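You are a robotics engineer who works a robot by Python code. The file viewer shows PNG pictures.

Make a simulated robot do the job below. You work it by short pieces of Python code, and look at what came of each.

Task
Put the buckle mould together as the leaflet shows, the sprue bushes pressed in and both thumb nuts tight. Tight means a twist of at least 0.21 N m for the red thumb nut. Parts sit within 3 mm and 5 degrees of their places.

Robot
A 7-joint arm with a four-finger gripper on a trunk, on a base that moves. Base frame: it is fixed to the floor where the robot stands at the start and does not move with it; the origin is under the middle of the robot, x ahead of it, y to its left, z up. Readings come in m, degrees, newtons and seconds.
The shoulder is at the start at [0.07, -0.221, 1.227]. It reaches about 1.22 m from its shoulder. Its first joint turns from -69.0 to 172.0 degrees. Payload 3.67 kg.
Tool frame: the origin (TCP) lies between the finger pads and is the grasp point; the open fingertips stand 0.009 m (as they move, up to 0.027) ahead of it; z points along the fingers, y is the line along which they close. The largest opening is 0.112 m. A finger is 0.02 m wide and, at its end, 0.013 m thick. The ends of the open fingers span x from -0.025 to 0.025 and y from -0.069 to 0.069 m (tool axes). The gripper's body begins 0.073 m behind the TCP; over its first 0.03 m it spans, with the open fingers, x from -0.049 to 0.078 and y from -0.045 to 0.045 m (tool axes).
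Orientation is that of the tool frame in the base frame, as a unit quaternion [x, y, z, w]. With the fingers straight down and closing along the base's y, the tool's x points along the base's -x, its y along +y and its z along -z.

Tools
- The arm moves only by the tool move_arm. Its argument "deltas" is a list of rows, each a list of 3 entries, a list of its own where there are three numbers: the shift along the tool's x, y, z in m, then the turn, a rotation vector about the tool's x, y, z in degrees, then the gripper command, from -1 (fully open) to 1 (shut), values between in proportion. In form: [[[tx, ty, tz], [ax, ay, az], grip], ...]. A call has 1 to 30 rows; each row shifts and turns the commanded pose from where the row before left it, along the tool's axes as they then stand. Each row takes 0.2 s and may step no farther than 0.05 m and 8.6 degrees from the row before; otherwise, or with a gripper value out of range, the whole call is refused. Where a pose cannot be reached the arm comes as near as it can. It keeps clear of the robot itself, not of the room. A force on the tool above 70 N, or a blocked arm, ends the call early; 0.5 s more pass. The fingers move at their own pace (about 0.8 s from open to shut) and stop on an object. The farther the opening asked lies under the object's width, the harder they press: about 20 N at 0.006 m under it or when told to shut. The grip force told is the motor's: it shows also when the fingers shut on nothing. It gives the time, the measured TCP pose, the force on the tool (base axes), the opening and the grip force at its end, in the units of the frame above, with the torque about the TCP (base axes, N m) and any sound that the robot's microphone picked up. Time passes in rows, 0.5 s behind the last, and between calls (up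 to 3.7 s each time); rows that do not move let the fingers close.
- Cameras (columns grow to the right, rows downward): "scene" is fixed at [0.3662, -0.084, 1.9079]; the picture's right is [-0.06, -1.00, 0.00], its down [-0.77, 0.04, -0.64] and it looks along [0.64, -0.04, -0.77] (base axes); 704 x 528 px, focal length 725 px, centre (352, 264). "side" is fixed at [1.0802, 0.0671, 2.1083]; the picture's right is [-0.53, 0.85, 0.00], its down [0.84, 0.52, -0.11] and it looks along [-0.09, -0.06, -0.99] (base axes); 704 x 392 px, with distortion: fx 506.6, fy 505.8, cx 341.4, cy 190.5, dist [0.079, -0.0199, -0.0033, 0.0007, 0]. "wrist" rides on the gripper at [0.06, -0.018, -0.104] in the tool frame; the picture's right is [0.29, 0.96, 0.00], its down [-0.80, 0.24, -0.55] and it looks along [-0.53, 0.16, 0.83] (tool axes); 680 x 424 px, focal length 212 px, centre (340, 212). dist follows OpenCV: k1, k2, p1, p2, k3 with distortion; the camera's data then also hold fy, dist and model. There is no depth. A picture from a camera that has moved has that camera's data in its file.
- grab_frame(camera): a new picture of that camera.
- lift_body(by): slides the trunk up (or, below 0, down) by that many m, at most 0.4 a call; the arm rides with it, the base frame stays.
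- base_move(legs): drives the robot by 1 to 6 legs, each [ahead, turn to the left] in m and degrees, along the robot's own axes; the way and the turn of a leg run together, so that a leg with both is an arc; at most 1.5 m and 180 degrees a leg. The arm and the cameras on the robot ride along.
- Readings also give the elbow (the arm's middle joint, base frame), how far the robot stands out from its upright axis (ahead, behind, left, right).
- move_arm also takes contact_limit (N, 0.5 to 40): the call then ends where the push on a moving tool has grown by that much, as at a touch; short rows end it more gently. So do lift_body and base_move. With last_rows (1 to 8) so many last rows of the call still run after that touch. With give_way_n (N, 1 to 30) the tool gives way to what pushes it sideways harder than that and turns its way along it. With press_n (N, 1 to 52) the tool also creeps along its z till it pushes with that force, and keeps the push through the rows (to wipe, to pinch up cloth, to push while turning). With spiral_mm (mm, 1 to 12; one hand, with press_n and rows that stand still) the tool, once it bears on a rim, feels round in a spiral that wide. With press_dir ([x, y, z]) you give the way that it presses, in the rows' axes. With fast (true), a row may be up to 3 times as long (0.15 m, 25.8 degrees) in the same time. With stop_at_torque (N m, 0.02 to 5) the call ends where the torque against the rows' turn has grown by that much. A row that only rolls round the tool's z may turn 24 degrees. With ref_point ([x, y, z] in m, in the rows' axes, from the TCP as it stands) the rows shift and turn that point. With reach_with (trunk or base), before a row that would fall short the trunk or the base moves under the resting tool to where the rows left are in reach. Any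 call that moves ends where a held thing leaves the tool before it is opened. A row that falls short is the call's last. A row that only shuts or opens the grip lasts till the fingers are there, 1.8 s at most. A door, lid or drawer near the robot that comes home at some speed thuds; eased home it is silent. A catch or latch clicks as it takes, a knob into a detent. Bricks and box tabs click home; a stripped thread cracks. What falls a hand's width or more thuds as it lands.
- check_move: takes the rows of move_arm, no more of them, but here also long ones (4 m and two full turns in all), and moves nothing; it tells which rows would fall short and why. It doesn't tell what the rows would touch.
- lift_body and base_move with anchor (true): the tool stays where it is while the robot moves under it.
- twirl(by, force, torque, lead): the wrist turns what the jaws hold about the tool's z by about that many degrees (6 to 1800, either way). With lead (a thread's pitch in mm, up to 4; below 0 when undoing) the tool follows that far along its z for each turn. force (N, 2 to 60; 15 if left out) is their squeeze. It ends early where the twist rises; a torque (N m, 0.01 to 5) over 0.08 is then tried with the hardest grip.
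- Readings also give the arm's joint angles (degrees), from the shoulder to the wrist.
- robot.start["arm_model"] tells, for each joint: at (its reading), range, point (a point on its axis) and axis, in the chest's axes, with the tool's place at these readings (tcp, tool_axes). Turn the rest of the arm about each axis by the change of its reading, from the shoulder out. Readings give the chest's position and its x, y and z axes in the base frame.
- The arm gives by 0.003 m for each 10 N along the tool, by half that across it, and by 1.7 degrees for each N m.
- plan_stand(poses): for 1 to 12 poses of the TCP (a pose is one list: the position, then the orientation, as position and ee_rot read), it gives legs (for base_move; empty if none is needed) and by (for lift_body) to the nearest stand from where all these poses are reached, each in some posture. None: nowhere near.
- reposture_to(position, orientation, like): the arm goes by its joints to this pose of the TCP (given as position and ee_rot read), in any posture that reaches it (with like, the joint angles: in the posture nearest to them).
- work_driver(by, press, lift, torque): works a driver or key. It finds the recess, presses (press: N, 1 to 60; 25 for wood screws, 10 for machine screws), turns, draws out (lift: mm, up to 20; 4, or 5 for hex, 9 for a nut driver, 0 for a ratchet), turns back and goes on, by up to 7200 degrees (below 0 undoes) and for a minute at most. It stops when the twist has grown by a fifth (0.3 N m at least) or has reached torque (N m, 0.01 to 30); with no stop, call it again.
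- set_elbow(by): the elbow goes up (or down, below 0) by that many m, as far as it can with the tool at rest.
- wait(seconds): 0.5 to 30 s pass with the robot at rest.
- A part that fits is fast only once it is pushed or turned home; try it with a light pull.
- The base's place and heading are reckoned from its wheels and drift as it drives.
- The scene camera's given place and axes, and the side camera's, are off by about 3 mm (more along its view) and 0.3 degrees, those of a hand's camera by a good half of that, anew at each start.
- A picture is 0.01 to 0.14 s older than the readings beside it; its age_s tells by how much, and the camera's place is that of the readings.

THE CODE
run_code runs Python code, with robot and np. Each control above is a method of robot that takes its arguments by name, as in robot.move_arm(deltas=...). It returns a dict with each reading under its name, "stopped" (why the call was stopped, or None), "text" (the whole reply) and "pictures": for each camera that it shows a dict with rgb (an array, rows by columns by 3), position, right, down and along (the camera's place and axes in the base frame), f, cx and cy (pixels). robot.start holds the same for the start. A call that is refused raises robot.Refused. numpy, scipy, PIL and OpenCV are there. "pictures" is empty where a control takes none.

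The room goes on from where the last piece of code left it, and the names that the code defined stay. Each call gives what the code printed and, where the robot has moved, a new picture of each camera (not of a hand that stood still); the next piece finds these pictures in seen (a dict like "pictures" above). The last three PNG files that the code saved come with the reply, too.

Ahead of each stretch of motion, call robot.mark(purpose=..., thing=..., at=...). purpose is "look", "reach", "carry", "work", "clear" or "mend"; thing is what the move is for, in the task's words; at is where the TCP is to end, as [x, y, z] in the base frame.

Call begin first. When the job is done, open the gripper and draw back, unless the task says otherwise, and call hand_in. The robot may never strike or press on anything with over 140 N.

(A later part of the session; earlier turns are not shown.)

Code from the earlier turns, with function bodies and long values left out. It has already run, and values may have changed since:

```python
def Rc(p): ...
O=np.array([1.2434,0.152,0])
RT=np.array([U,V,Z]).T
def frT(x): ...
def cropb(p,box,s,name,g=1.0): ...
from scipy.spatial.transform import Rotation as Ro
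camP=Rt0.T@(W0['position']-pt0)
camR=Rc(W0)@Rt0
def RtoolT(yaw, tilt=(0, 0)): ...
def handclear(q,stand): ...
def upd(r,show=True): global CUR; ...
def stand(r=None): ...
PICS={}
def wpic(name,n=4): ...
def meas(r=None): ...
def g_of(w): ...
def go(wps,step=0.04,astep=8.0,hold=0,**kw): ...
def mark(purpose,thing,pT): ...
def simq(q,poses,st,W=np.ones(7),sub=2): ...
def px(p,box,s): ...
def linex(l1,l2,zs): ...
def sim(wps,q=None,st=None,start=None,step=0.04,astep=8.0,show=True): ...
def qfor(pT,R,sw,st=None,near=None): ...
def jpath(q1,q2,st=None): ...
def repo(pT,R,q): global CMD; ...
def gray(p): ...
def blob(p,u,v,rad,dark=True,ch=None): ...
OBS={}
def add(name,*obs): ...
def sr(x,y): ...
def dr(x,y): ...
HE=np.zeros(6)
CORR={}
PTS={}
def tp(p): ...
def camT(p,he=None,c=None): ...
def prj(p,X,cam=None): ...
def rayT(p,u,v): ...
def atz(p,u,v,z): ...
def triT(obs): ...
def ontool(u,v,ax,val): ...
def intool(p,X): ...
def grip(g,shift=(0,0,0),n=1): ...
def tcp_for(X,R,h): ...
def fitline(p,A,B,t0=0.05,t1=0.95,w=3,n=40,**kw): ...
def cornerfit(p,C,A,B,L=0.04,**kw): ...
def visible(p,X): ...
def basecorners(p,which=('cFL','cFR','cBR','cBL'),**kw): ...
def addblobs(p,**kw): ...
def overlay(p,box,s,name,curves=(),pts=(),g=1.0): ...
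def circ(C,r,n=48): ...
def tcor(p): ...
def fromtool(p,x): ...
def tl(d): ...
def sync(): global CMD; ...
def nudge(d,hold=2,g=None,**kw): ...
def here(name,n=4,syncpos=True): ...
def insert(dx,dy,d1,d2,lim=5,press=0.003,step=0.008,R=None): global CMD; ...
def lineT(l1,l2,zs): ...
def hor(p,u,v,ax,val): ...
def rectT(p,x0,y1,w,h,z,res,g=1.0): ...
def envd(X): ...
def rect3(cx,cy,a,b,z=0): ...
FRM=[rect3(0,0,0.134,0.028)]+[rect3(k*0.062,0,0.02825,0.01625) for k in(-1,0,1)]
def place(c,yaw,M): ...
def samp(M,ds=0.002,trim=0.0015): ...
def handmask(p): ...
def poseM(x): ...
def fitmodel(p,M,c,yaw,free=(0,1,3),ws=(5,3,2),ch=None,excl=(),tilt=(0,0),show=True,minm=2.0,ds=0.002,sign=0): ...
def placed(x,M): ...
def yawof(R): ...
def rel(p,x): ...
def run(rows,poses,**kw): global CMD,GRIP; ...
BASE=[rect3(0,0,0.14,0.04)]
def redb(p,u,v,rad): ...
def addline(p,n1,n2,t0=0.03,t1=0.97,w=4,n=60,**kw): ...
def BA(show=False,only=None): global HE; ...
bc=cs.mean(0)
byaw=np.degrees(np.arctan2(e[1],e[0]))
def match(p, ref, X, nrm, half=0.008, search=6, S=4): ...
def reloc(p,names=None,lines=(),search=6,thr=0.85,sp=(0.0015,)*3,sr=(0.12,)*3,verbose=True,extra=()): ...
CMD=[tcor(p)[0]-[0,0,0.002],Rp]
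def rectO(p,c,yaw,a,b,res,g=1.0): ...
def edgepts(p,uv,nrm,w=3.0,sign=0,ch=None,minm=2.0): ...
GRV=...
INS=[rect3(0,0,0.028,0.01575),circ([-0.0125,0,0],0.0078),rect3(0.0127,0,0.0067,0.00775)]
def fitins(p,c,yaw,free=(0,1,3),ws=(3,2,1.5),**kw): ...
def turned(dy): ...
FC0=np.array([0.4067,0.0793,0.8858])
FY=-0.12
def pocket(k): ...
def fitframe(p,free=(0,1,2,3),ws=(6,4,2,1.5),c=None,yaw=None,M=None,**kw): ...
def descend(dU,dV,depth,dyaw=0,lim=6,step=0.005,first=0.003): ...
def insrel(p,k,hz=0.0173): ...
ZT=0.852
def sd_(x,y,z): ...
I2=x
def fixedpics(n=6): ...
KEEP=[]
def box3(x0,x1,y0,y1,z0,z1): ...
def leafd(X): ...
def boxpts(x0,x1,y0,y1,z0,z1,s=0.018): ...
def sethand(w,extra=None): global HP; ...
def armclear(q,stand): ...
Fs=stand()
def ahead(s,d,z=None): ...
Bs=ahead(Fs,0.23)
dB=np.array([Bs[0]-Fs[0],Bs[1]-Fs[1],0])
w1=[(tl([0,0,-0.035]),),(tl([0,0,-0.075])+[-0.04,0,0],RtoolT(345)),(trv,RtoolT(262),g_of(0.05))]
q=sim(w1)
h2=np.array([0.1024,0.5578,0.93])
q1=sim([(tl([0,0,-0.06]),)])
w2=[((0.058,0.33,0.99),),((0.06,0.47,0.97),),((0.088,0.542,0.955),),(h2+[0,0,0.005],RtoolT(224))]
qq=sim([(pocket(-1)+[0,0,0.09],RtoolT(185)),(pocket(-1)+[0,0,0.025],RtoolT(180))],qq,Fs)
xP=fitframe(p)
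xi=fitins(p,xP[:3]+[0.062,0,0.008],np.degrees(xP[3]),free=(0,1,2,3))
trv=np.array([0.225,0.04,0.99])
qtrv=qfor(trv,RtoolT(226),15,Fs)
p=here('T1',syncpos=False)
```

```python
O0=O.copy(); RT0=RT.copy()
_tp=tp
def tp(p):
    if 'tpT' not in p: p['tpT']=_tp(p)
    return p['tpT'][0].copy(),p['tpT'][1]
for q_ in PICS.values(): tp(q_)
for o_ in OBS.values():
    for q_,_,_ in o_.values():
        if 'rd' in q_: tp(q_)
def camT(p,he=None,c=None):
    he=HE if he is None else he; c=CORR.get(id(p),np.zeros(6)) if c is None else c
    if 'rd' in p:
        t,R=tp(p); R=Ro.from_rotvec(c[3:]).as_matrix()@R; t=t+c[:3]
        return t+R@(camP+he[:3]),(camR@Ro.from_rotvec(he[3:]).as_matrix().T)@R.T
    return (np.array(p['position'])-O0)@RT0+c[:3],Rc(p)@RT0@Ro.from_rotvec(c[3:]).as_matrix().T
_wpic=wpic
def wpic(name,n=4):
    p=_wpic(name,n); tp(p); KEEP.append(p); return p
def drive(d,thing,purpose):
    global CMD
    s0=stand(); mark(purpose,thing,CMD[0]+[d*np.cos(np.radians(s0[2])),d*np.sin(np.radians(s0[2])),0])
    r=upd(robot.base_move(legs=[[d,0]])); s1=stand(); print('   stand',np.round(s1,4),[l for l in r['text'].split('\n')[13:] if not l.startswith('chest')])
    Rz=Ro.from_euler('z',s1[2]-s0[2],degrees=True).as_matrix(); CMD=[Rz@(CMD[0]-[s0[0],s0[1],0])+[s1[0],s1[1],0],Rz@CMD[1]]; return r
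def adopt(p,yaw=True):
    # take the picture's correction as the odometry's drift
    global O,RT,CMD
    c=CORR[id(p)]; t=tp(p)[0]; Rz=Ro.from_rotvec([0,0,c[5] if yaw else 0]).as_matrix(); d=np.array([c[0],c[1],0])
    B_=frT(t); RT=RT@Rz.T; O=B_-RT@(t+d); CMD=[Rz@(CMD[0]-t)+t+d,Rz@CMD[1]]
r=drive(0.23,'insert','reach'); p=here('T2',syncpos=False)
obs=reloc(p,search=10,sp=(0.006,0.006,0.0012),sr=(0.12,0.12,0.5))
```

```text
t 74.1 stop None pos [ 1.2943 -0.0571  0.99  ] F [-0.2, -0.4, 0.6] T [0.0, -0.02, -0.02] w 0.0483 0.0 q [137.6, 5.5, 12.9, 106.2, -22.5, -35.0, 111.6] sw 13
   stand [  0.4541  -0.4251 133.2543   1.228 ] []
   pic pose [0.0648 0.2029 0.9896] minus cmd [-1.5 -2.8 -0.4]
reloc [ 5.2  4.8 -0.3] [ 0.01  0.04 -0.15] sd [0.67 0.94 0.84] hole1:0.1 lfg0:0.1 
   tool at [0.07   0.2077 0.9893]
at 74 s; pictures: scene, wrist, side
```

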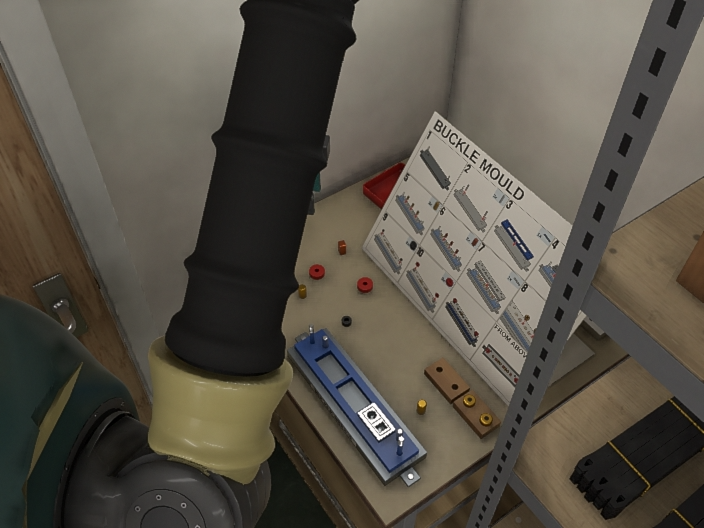

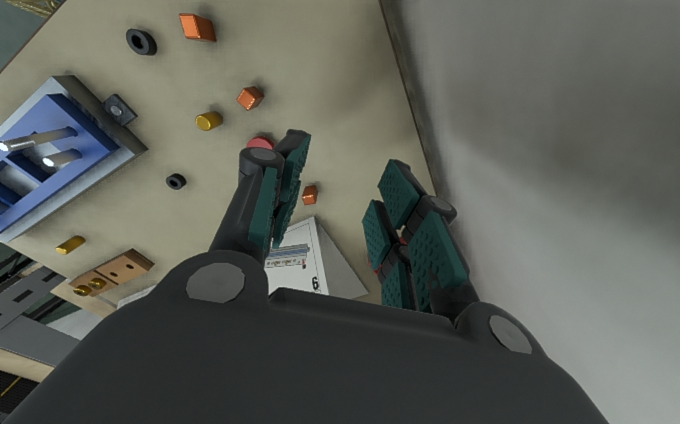

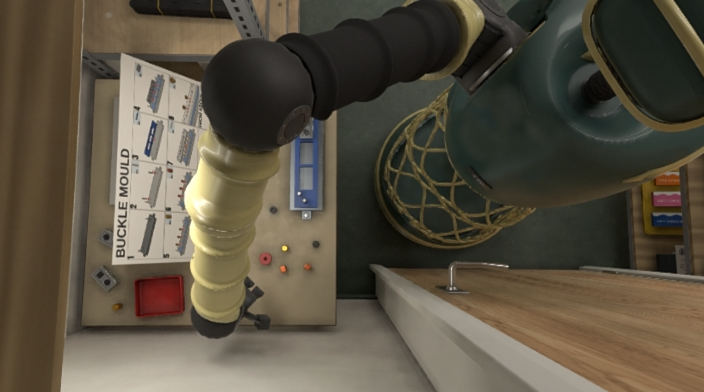

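```python
ex=[]
for n,rad in dict(sp1=6,sp2=8).items():
    u,v=prj(p,PTS[n])[0]; ex.append((n,*blob(p,u,v,rad)[1:]))
obs=reloc(p,search=5,thr=0.75,sp=(0.006,0.006,0.0012),sr=(0.12,0.12,0.5),extra=ex,lines=[('cBL','cBR',0.02,0.6),('cFL','cBL',0.03,0.97)])
x=fitframe(p,free=(0,1,3)); overlay(p,(0,0,400,320),3,'a.png',placed(x,FRM)+place(bc,byaw,BASE),pts=[PTS[k] for k in('sp1','sp2','lfc','hold','core1','bush1','lfg0')])
print('table left edge',atz(p,379,3,ZT),atz(p,425,165,ZT),'leaflet foot',atz(p,368,294,ZT+0.002))
```

```text
line cBL cBR 60 [0.19 0.21 0.24 0.27]
line cFL cBL 48 [-0.5  -0.4  -0.25 -0.17]
reloc [2.2 3.1 1.2] [-0.01 -0.07 -0.09] sd [0.46 0.51 0.65] sp1:0.4 sp2:2.0 cBL:0.3 bush2:0.3 hole1:0.9 lfg0:1.3 
   tool at [0.067  0.206  0.9908]
fit [0.4069 0.0799 0.8858] yaw -0.02 tilt [0. 0.] inl 298/314 rms 0.23 sd [0.08 0.04 0.48]
table left edge [-0.0102  0.1253  0.852 ] [-0.0082  0.2811  0.852 ] leaflet foot [0.1476 0.4772 0.854 ]
at 74 s; pictures: a.png
```

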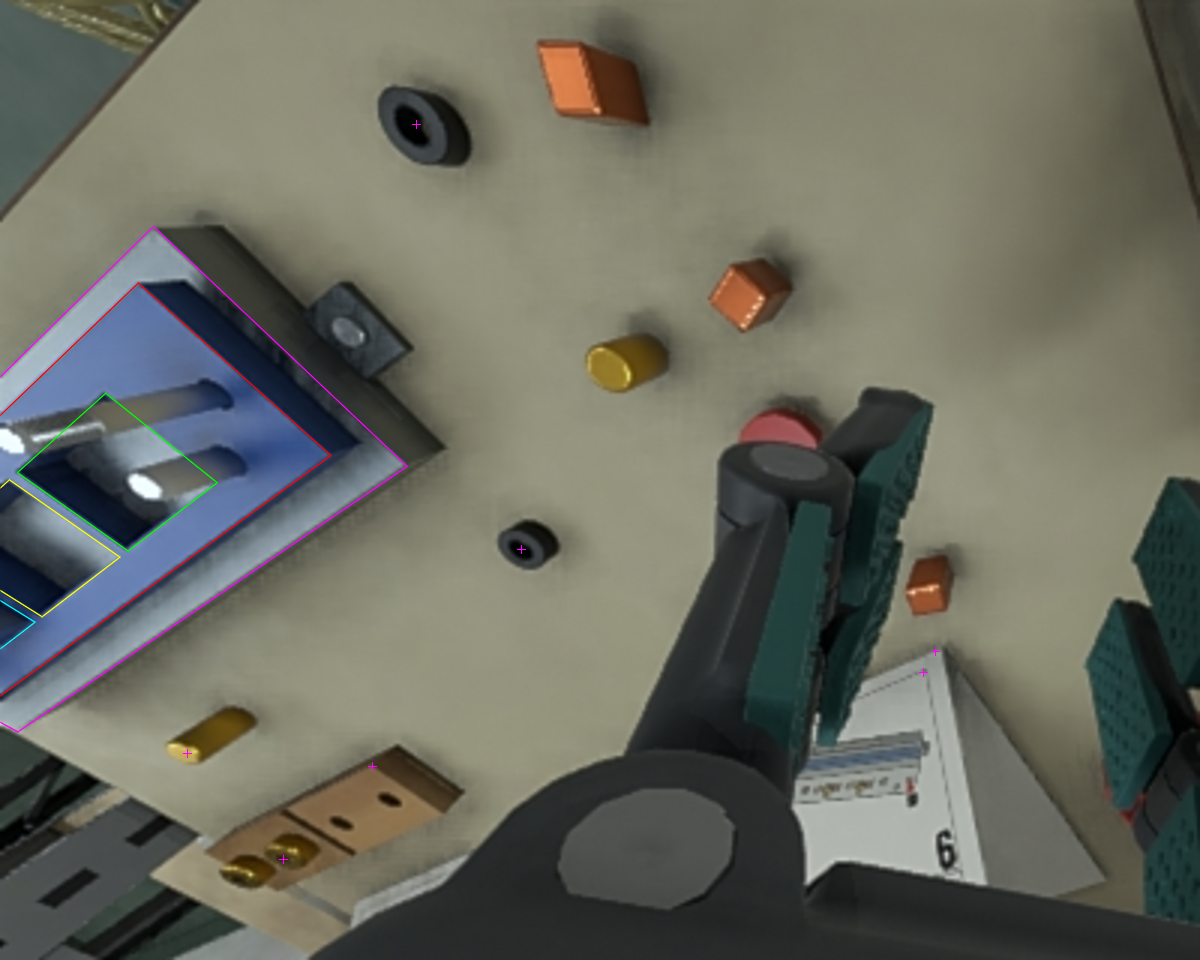

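```python
adopt(p,yaw=False); CMD[0]=tcor(p)[0].copy(); CMD[1]=RtoolT(226.1)
wps=[((0.058,0.33,0.97),),((0.06,0.47,0.96),),((0.092,0.547,0.94),RtoolT(224))]
sim(wps); mark('reach','insert',wps[-1][0]); r=go(wps,step=0.035); p=here('I2h',syncpos=False)
x=fitins(p,I2[:3],44,ws=(8,5,3,2)); rel(p,x); overlay(p,(180,60,480,300),4,'a.png',placed(x,INS+GRV))
```

```text
sim n=10 arm 33 shelf hand 26 leaf lim 29 sw 20 [114.  20.  13.  59. -23. -57.  90.]
t 77.0 stop None pos [ 1.4542 -0.3594  0.938 ] F [-1.4, 0.5, -0.3] T [-0.04, -0.01, 0.02] w 0.0483 0.1 q [113.6, 19.1, 12.1, 58.1, -22.1, -57.9, 88.2] sw 19
   T [0.0913 0.549  0.938 ] err mm [-0.7  2.  -2. ] deg [-0.56 -0.18  0.52] FT [ 0.9 -1.2 -0.3] TT [ 0.04 -0.01  0.02] chestz 1.2254 []
   pic pose [0.0901 0.5471 0.9376] minus cmd [-1.9  0.1 -2.4]
fit [0.1015 0.5568 0.874 ] yaw 44.34 tilt [0. 0.] inl 109/109 rms 0.10 sd [0.06 0.06 3.42]
   in tool [-0.0153 -0.0005  0.0635] x-axis [-0.9999 -0.0079 -0.0064] z-axis [ 0.0065 -0.0098 -0.9999] tool yaw 224.79 tool z [ 0.0023 -0.0115 -0.9999]
at 77 s; pictures: scene, wrist, side, a.png
```

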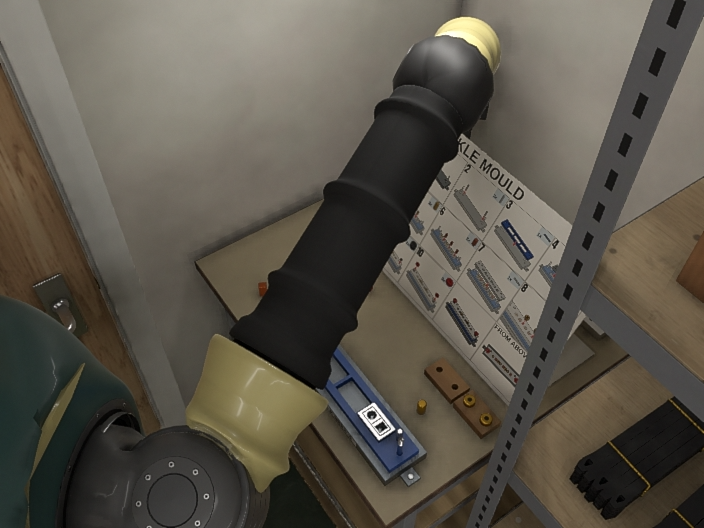

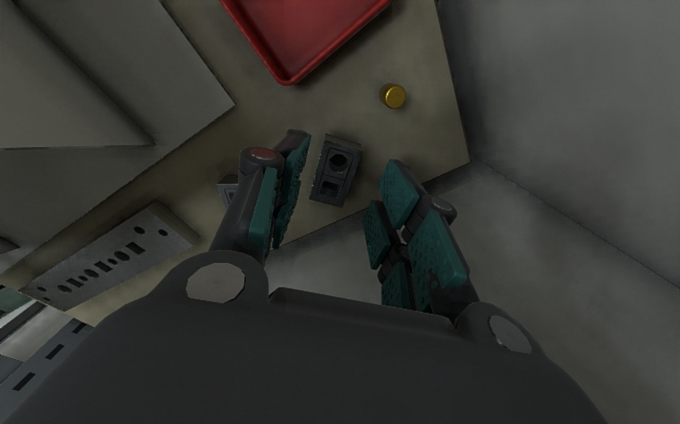

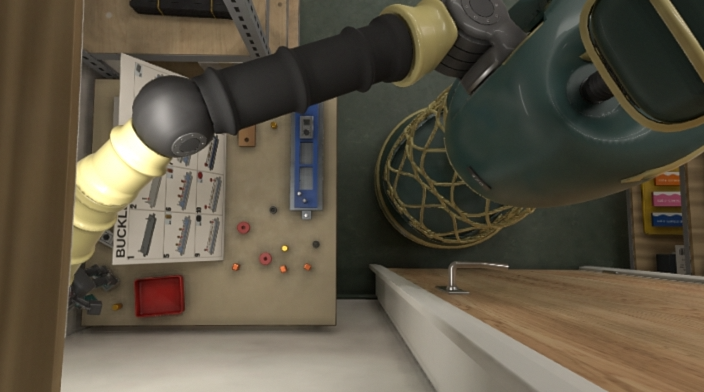

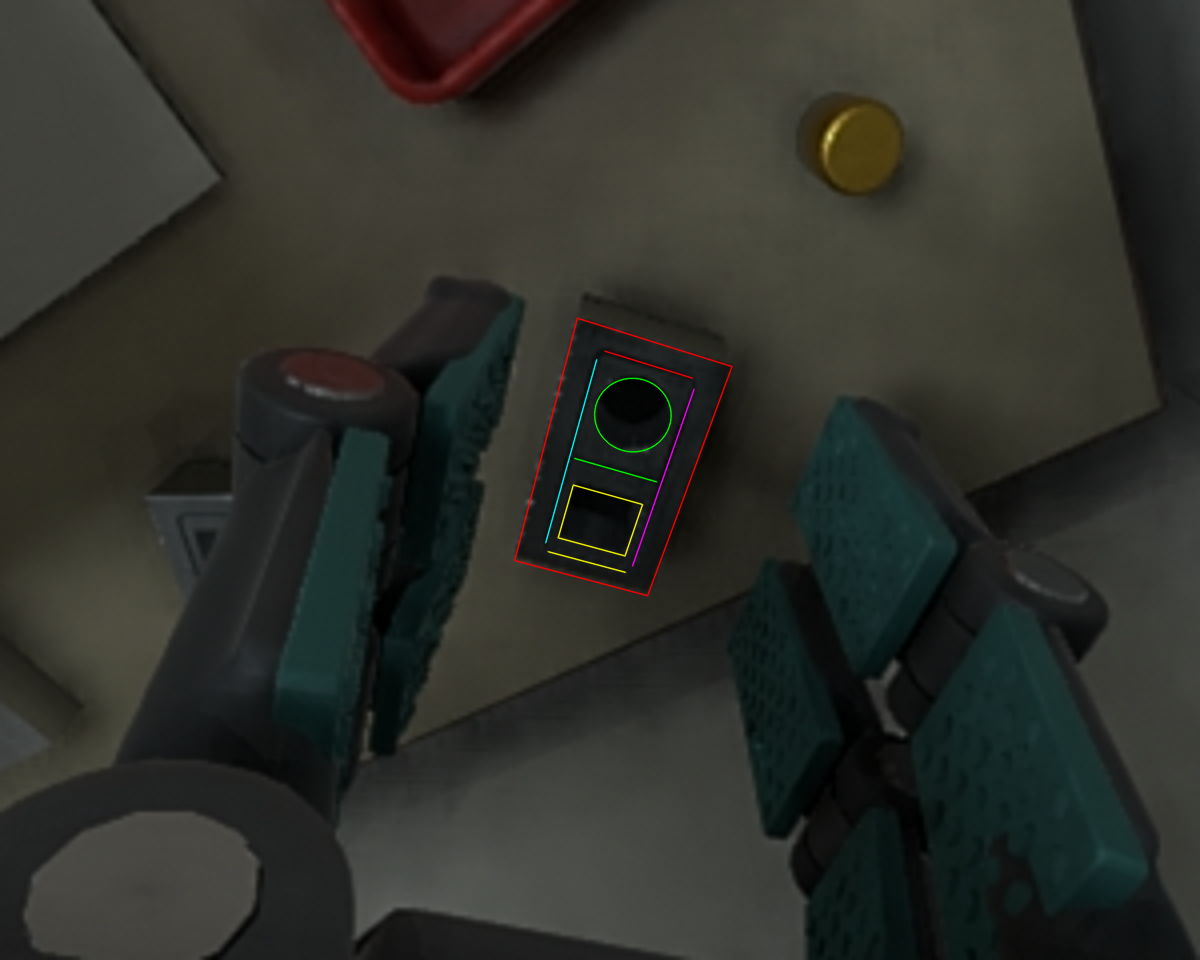

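```python
def resync(p):
    global CMD
    t,R=tcor(p); CMD=[t.copy(),R.copy()]
resync(p); xI=x; tgt=xI[:3]+[0,0,0.018]; Rg=RtoolT(np.degrees(xI[3])+180+0.2)
wps=[(tgt+[0,0,0.022],Rg,g_of(0.046)),(tgt,)]; sim(wps); mark('reach','insert',tgt)
r=go(wps,step=0.02); p=here('I2g',syncpos=False)
xI=fitins(p,xI[:3],np.degrees(xI[3]),free=(0,1,2,3),ws=(4,3,2,1.5)); h,Rr=rel(p,xI); overlay(p,(280,100,420,240),5,'a.png',placed(xI,INS+GRV),g=2)
cropb(PICS['I2h'],(10,180,220,320),7,'b.png',2.0)
```

```text
sim n=2 arm 24 leaf hand 24 rw lim 43 sw 18 [110.  20.  12.  57. -22. -55.  87.]
t 78.2 stop None pos [ 1.4489 -0.3743  0.8917] F [0.7, 0.8, 0.6] T [0.0, -0.03, 0.0] w 0.0459 0.1 q [110.0, 20.0, 12.6, 56.9, -23.1, -55.1, 88.2] sw 19
   T [0.1037 0.5589 0.8917] err mm [ 2.2  2.1 -0.3] deg [ 0.23  0.03 -0.43] FT [-1.  -0.3  0.6] TT [0.02 0.03 0.  ] chestz 1.2264 []
   pic pose [0.1031 0.5562 0.8934] minus cmd [ 1.6 -0.5  1.4]
fit [0.1029 0.5563 0.8753] yaw 44.40 tilt [0. 0.] inl 128/128 rms 0.20 sd [0.13 0.19 0.45 3.76]
   in tool [0.     0.0002 0.0181] x-axis [-1.      0.0031  0.0006] z-axis [-0.0006 -0.0002 -1.    ] tool yaw 224.22 tool z [ 0.0006  0.0002 -1.    ]
at 78 s; pictures: scene, wrist, side, a.png, b.png
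```

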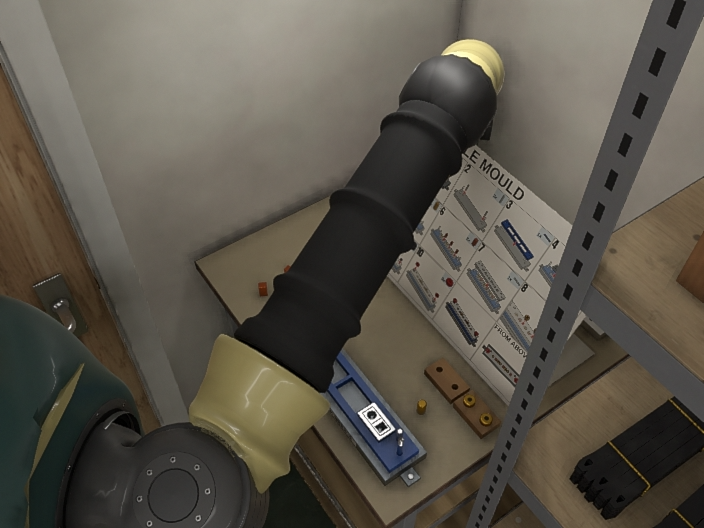

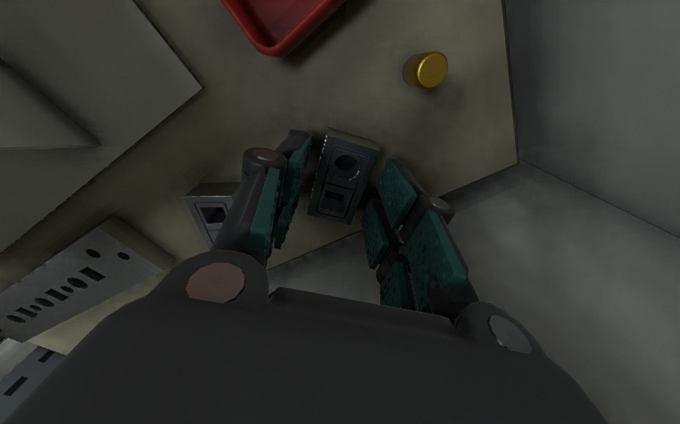

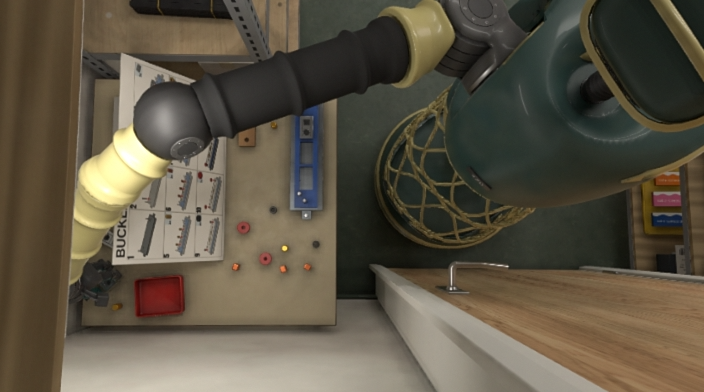

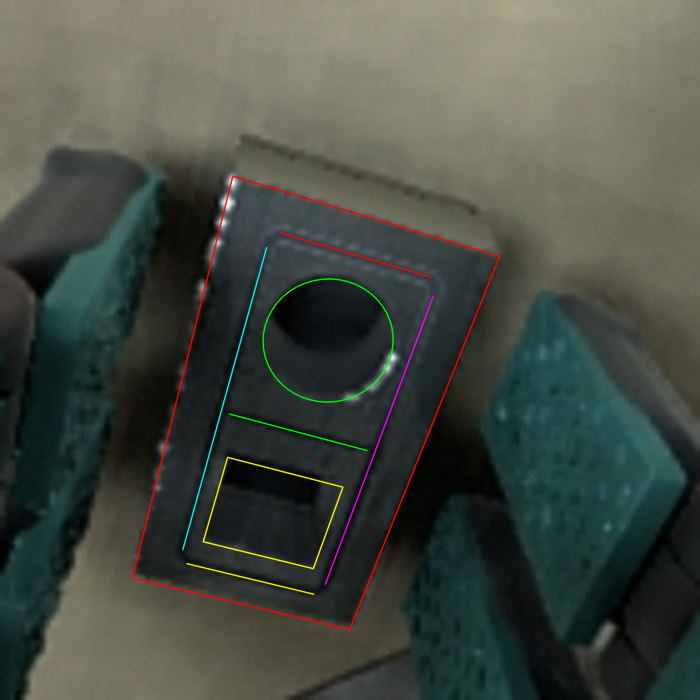

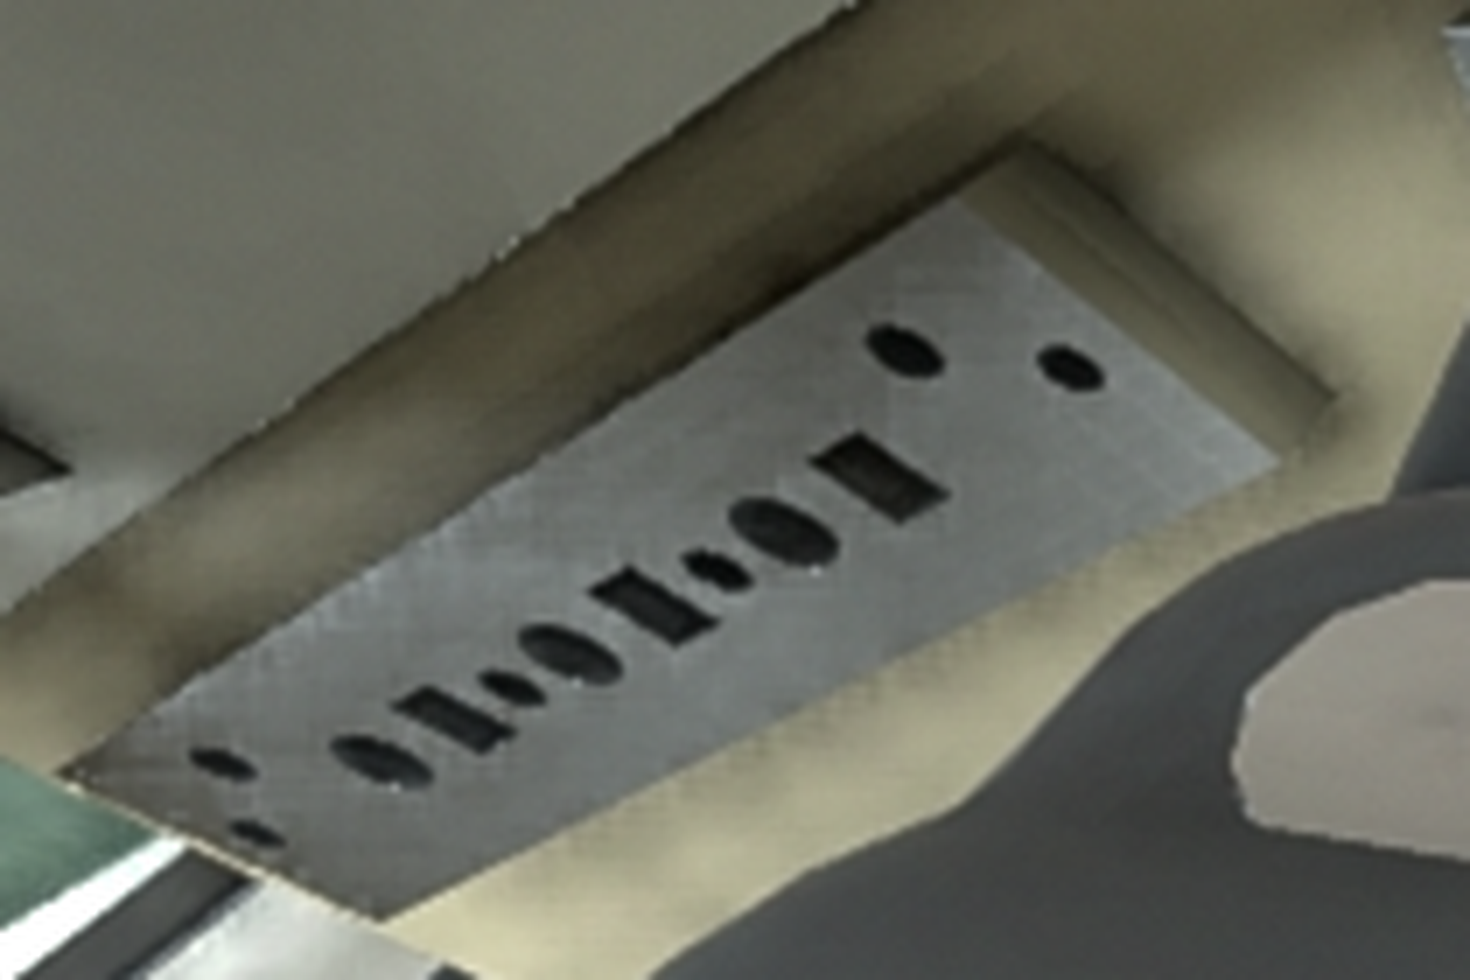

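```python
r=grip(1,(0,0.0002,0.0005),n=0)
if abs(r['gripper_width']-0.032)<0.002:
    wps=[(tl([0,0,-0.03]),),((0.085,0.535,0.955),RtoolT(226)),((0.06,0.47,0.965),),((0.058,0.33,0.975),),((0.07,0.21,0.995),)]
    sim(wps); mark('carry','insert',wps[-1][0]); r=go(wps,step=0.035)
    if r['stopped'] is None:
        r=drive(-0.23,'insert','carry'); p=here('T3',syncpos=False)
        x=fitframe(p,free=(0,1,3),ws=(9,6,4,2)); overlay(p,(100,60,500,320),3,'a.png',placed(x,FRM))
```

```text
t 79.1 stop None pos [ 1.4499 -0.3747  0.8905] F [-0.1, -0.2, 0.8] T [-0.05, -0.01, 0.01] w 0.0319 19.8 q [110.2, 19.8, 12.3, 57.2, -23.3, -54.5, 88.5] sw 18
   T [0.103  0.5597 0.8905] err mm [ 1.7  2.8 -1. ] deg [ 0.61 -0.28 -0.59] FT [0.2 0.1 0.8] TT [ 0.05 -0.02  0.01] chestz 1.2263 []
sim n=12 arm 33 shelf hand 23 rw lim 29 sw 12 [138.   6.  13. 106. -22. -35. 111.]
t 82.2 stop None pos [ 1.295  -0.0611  0.9932] F [0.5, 0.1, -1.4] T [0.02, -0.01, -0.02] w 0.0319 20.2 q [138.1, 4.9, 12.1, 106.5, -22.2, -34.3, 112.1] sw 12
   T [0.0702 0.2115 0.9932] err mm [ 0.2  1.5 -1.8] deg [ 0.8   0.1  -0.49] FT [-0.5  0.2 -1.4] TT [-0.01  0.02 -0.02] chestz 1.2287 []
t 84.2 stop None pos [ 1.0808 -0.0014  0.9938] F [0.9, 0.4, -3.1] T [0.0, -0.02, 0.01] w 0.0319 20.5 q [138.0, 5.0, 12.2, 106.3, -22.1, -34.6, 112.0] sw 12
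   stand [  0.6099  -0.5856 133.4196   1.2279] []
   pic pose [0.2212 0.0471 0.9933] minus cmd [-0.   1.1 -1.7]
fit [0.4047 0.0831 0.8858] yaw -0.23 tilt [0. 0.] inl 198/285 rms 0.30 sd [0.17 0.08 1.33]
at 84 s; pictures: scene, wrist, side, a.png
```

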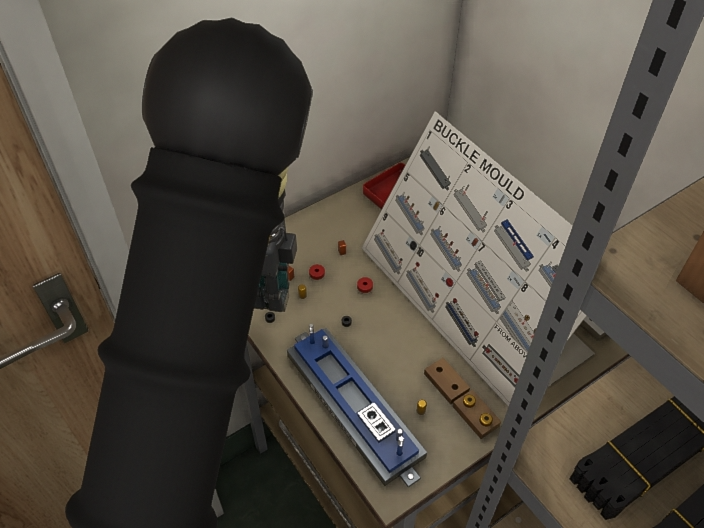

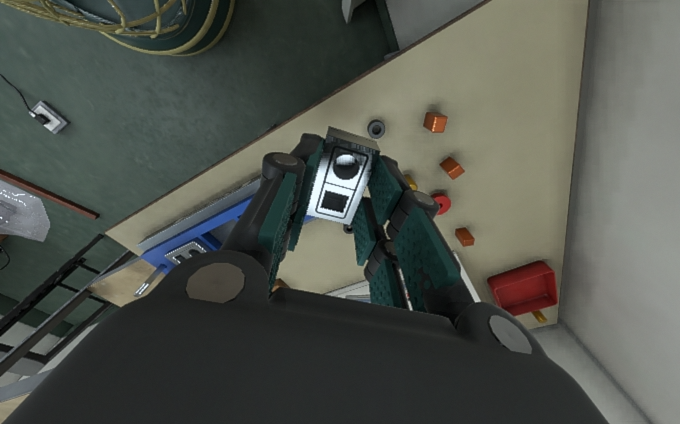

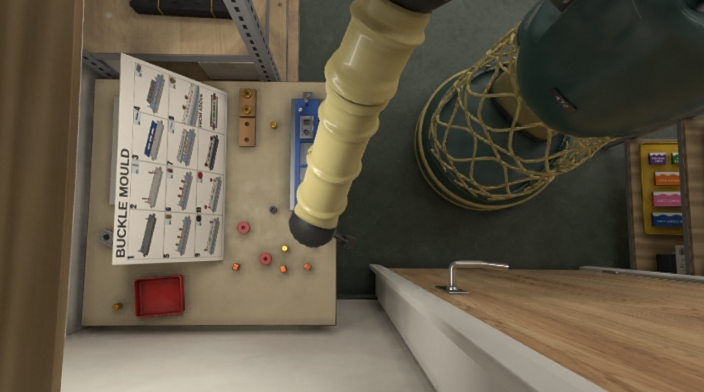

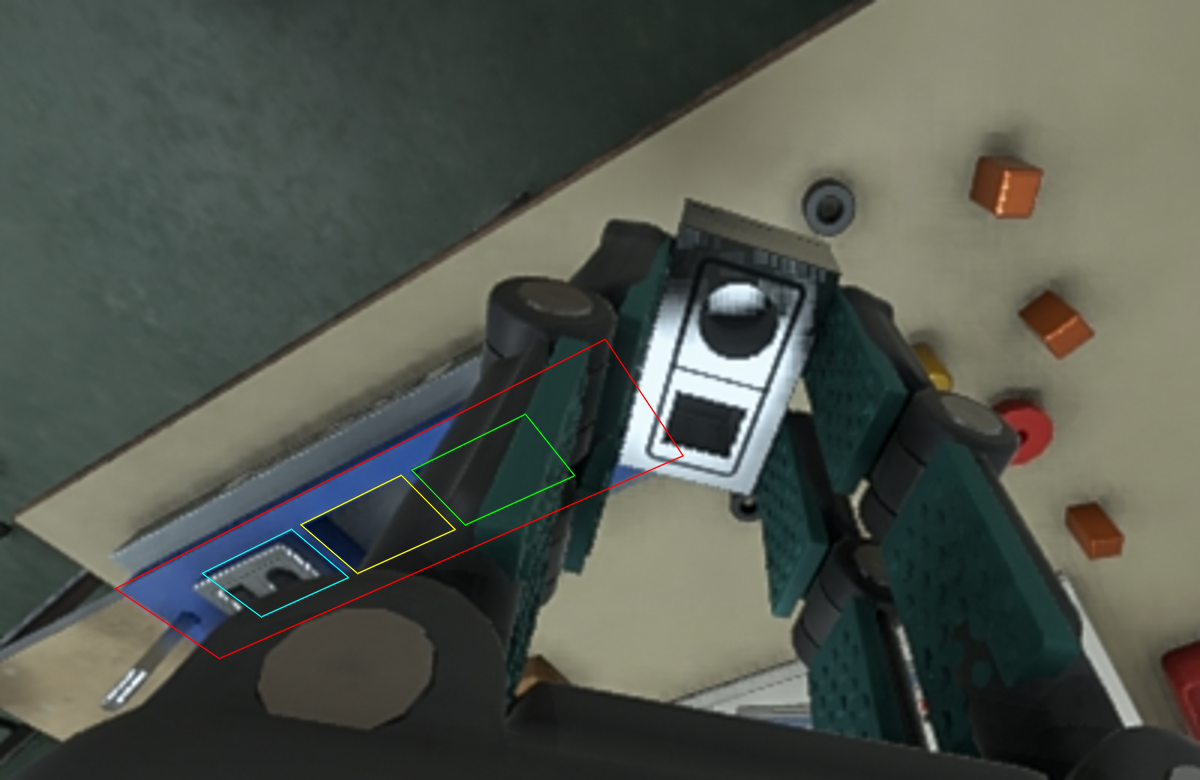

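```python
def shift_frame(d):
    # things show at map+d: move the frame so that the map holds again
    global O,CMD
    d=np.array([d[0],d[1],0]); O=O+RT@d; CMD[0]=CMD[0]-d
resync(p); shift_frame(x[:3]-FC0)
t,Rt=tcor(p); xI=fitins(p,t+Rt@[0,0,0.0176],yawof(Rt)+180,free=(0,1,2,3)); h,Rr=rel(p,xI)
Rp=RtoolT(180+FY+0.2); hv=pocket(-1)+[0,0,0.0396+0.007]
wps=[(hv+[-0.03,-0.01,0.05],RtoolT(190)),(hv+[-0.003,0,0.025],Rp),(hv,)]
sim(wps); mark('carry','insert',hv); r=go(wps,step=0.03); p=here('I2p',syncpos=False)
def insrel(p,k,hz=0.0176):
    t,Rt=tcor(p); xP=fitframe(p); xI=fitins(p,t+Rt@[0,0,hz],np.degrees(xP[3]),free=(0,1,2,3)); rel(p,xI)
    pc=xP[:3]+k*0.062*np.array([np.cos(xP[3]),np.sin(xP[3]),0]); print('pocket-insert mm',((pc-xI[:3])*1e3).round(2),'dyaw %.2f'%np.degrees(xP[3]-xI[3]))
    overlay(p,(220,0,480,320),3,'a.png',placed(xP,FRM)+placed(xI,INS)); return pc-xI[:3],np.degrees(xP[3]-xI[3])
d,dy=insrel(p,-1)
```

```text
fit [0.2206 0.0472 0.9758] yaw 405.54 tilt [0. 0.] inl 130/130 rms 0.15 sd [0.08 0.14 0.31 3.25]
   in tool [0.0005 0.0003 0.0175] x-axis [-1.     -0.0054  0.007 ] z-axis [-0.007   0.0067 -1.    ] tool yaw 225.85 tool z [ 0.0001  0.0097 -1.    ]
sim n=8 arm 163 door hand 121 door lim 28 sw 3 [137.   5.  -1. 114.  -8. -23. 136.]
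t 86.2 stop None pos [ 0.9976 -0.0959  0.9328] F [-0.1, -0.1, -2.1] T [-0.01, 0.02, -0.01] w 0.0319 19.7 q [137.0, 4.5, -1.7, 114.1, -6.4, -22.7, 135.1] sw 2
   T [0.3436 0.0812 0.9328] err mm [-1.1  1.8  0.4] deg [ 0.3  -0.2  -0.17] FT [ 0.1  0.  -2.1] TT [-0.   -0.02 -0.01] chestz 1.2289 []
   pic pose [0.3425 0.0793 0.934 ] minus cmd [-2.2 -0.2  1.6]
fit [0.4077 0.0795 0.8859] yaw 0.17 tilt [0. 0.] inl 285/371 rms 0.23 sd [0.04 0.04 0.09 0.42]
fit [0.3421 0.0796 0.9164] yaw -0.18 tilt [0. 0.] inl 130/130 rms 0.19 sd [0.19 0.07 0.41 3.81]
   in tool [0.0004 0.0002 0.0176] x-axis [-1.     -0.0053  0.0034] z-axis [-0.0034  0.0038 -1.    ] tool yaw 180.12 tool z [ 0.0034  0.0038 -1.    ]
pocket-insert mm [  3.59  -0.25 -30.48] dyaw 0.35
at 86 s; pictures: scene, wrist, side, a.png
```

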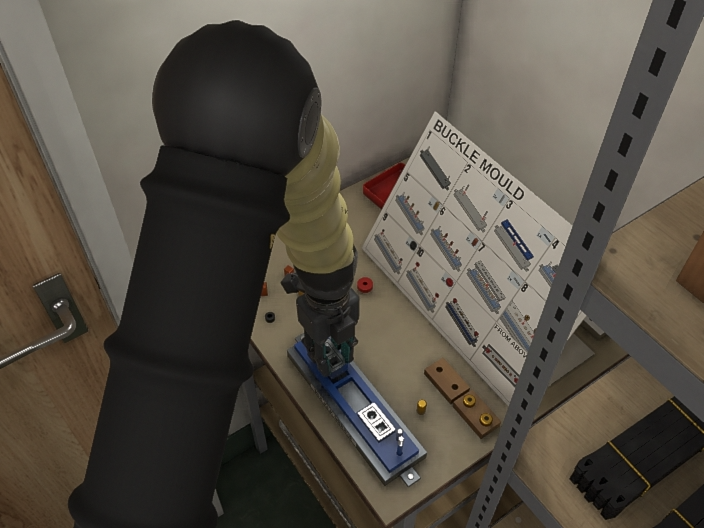

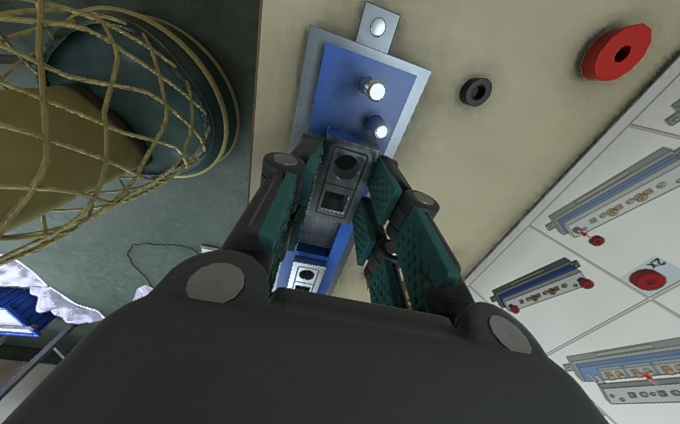

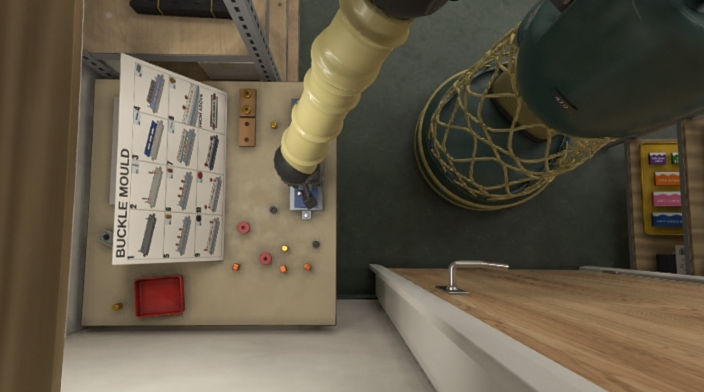

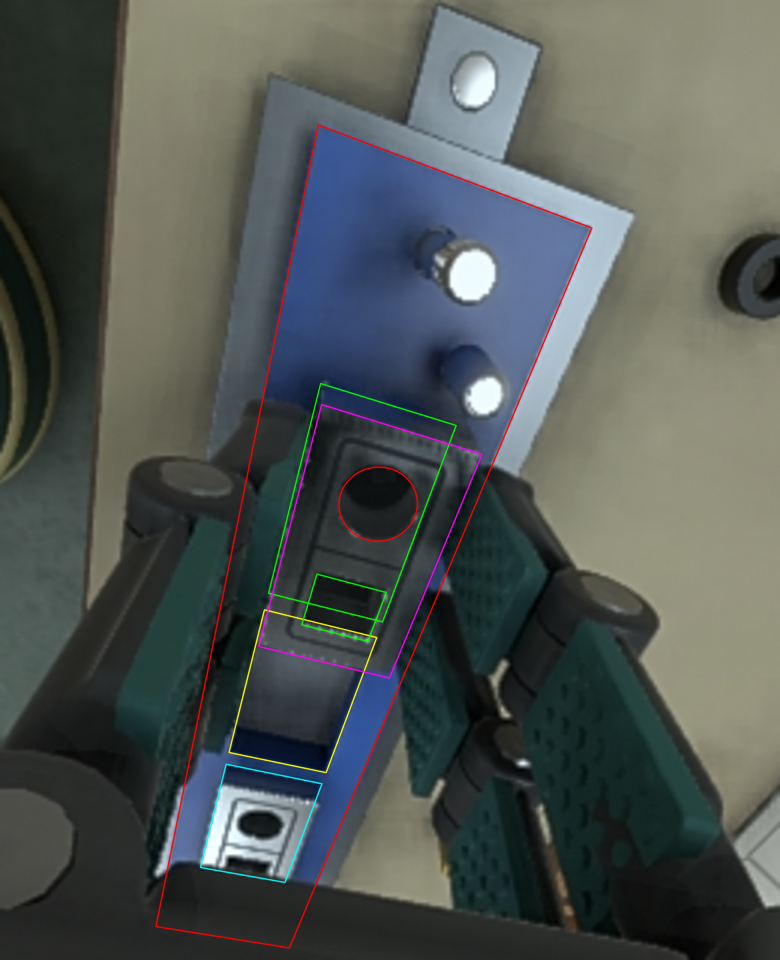

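```python
mark('carry','insert',CMD[0]+[0.0034,0,-0.022]); r=descend(0.0034,-0.0002,0.025,dyaw=0.3); p=here('I2i',syncpos=False); d,dy=insrel(p,-1)
```

```text
t 88.1 stop stopped in row 7: the force on the tool changed by as much as was asked; the commanded pose now lies on the row's line, as far along as the tool got pos [ 0.9948 -0.0983  0.9118] F [0.7, -0.2, 0.0] T [-0.01, 0.02, 0.03] w 0.0319 19.9 q [135.1, 5.5, -1.4, 114.1, -8.8, -21.0, 136.6] sw 3
   T [0.3472 0.0818 0.9118] err mm [-0.9  2.6  4.4] deg [ 0.19 -0.17 -0.36] FT [-0.5  0.5  0. ] TT [-0.   -0.02  0.03] chestz 1.2277 []
   went down 21.0 mm
   pic pose [0.3468 0.0799 0.9124] minus cmd [-1.3  0.7  1. ]
fit [0.4078 0.0803 0.8854] yaw 0.24 tilt [0. 0.] inl 282/333 rms 0.25 sd [0.03 0.04 0.08 0.45]
fit [0.3464 0.0803 0.8947] yaw 0.04 tilt [0. 0.] inl 130/130 rms 0.19 sd [0.18 0.07 0.41 3.96]
   in tool [0.0004 0.0003 0.0176] x-axis [-1.     -0.0054  0.0002] z-axis [-0.0002  0.0033 -1.    ] tool yaw 180.35 tool z [ 0.0002  0.0033 -1.    ]
pocket-insert mm [-0.63 -0.19 -9.35] dyaw 0.19
at 88 s; pictures: scene, wrist, side, a.png
```

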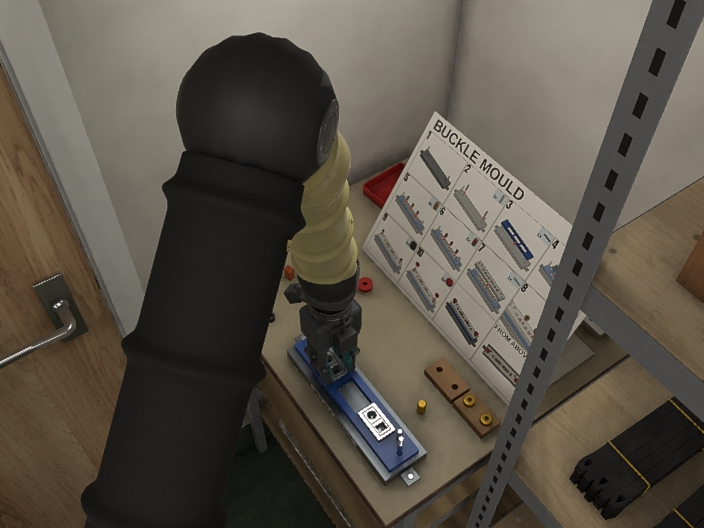

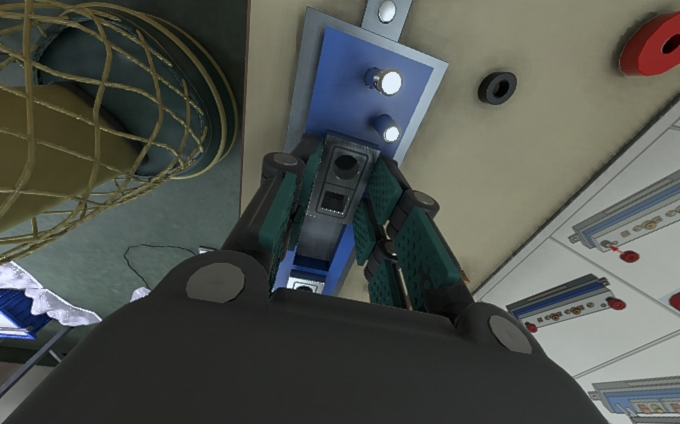

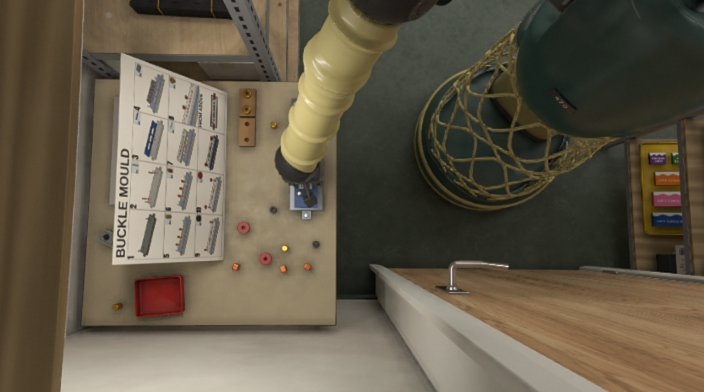

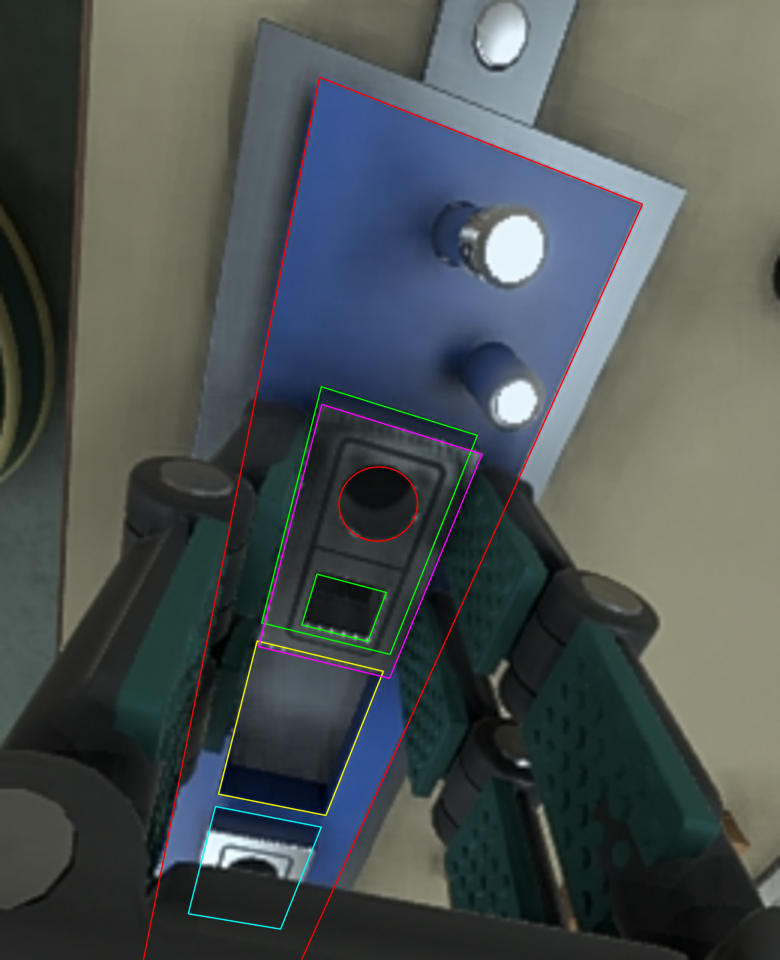

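```python
pg=PICS['I2g']; ph=PICS['I2h']
x3=fitins(pg,[0.194,0.547,0.875],238,ws=(5,3,2),excl=[[(245,150),(310,130),(280,290),(205,255)]]); overlay(pg,(150,150,280,280),6,'a.png',placed(x3,INS+GRV),g=2)
print('strut',triT([(ph,155,145),(pg,101,146)]),'foot corner',triT([(ph,235.5,104),(pg,204,88)]),'core3',triT([(ph,395.5,96.5),(pg,432,69.5)]),atz(ph,395.5,96.5,0.881))
Fs=stand(); Bs=ahead(Fs,0.23); dB=np.array([Bs[0]-Fs[0],Bs[1]-Fs[1],0]); sethand(0.048)
trv=np.array([0.225,0.045,0.99])
q=sim([(tl([0,0,-0.045]),),(tl([0,0,-0.075])+[-0.03,-0.005,0],RtoolT(190)),(trv,RtoolT(238))])
w3=[((0.06,0.33,0.965),),((0.062,0.47,0.955),),((0.10,0.54,0.945),),((0.194,0.547,0.93),)]
for w in w3+[((0.194,0.547,0.892),)]+w3[::-1]+[(trv+dB,)]: q=sim([w],q,Bs)
q=sim([(pocket(0)+[-0.02,0,0.09],RtoolT(355)),(pocket(0)+[0,0,0.025],RtoolT(360))],q,Fs)
```

```text
fit [0.1957 0.5453 0.875 ] yaw 242.05 tilt [0. 0.] inl 50/50 rms 0.04 sd [0.07 0.07 6.21]
strut [0.2184 0.4659 0.8661] foot corner [0.1395 0.4748 0.8649] core3 [0.034  0.5251 0.8726] [0.0353 0.5238 0.881 ]
sim n=10 arm 160 door hand 122 door lim 29 sw 16 [137.   8.  15. 106. -28. -36. 104.]
sim n=5 arm 27 shelf hand 32 leaf lim 32 sw 19 [129.  14.  14.  92. -29. -42.  96.]
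sim n=5 arm 26 shelf hand 23 leaf lim 37 sw 22 [120.  19.  15.  71. -29. -53.  85.]
sim n=4 arm 48 leaf hand 41 rw lim 42 sw 24 [115.  22.  16.  63. -29. -57.  79.]
sim n=4 arm 44 rw hand 32 leaf lim 46 sw 24 [120.  29.  12.  71. -32. -52.  77.]
sim n=1 arm 29 leaf hand 34 rw lim 52 sw 24 [117.  29.  12.  71. -32. -49.  76.]
sim n=1 arm 44 rw hand 34 rw lim 50 sw 24 [120.  29.  12.  71. -32. -52.  77.]
sim n=4 arm 45 rw hand 32 leaf lim 45 sw 24 [115.  22.  16.  63. -29. -57.  79.]
sim n=4 arm 48 leaf hand 39 lw lim 42 sw 22 [120.  19.  15.  71. -29. -53.  85.]
sim n=5 arm 26 shelf hand 23 leaf lim 37 sw 19 [129.  14.  14.  92. -29. -42.  96.]
sim n=5 arm 29 shelf hand 36 leaf lim 31 sw 16 [137.   8.  15. 106. -28. -36. 104.]
sim n=18 arm 20 rack hand 126 door lim 25 sw 41 [133.  40.  18. 119. -73. -42.   4.]
at 88 s; pictures: a.png
```

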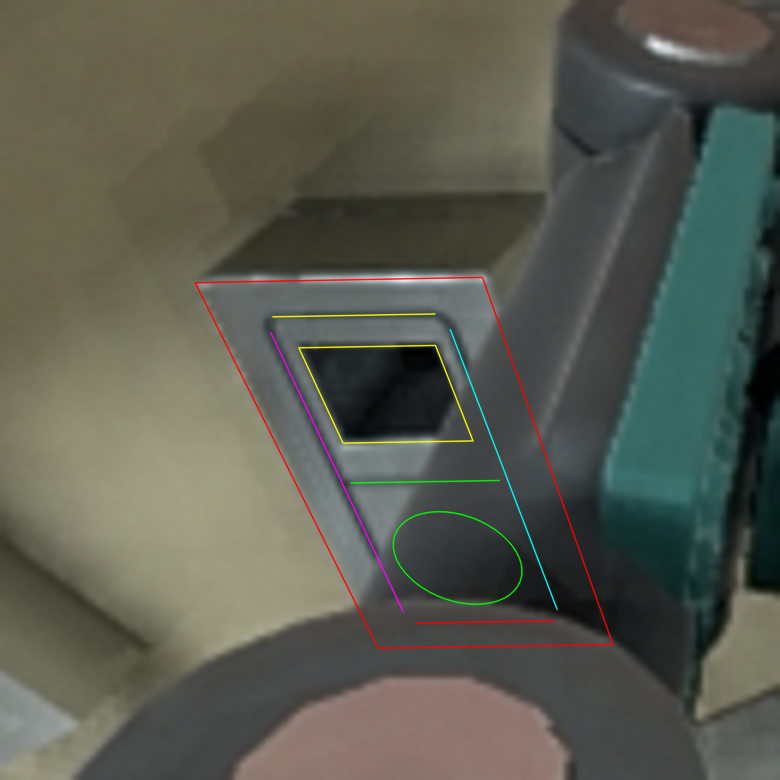

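```python
cropb(ph,(0,0,260,300),4,'a.png',2.5); cropb(pg,(0,0,260,300),4,'b.png',2.5)
print(atz(ph,155,145,0.8555),atz(pg,101,146,0.8555),atz(ph,235.5,104,0.8555),atz(pg,204,88,0.8555),atz(ph,20,247,0.8555))
```

```text
[0.2277 0.4638 0.8555] [0.2306 0.4632 0.8555] [0.1431 0.4734 0.8555] [0.1449 0.4731 0.8555] [0.478  0.4647 0.8555]
at 88 s; pictures: a.png, b.png
```

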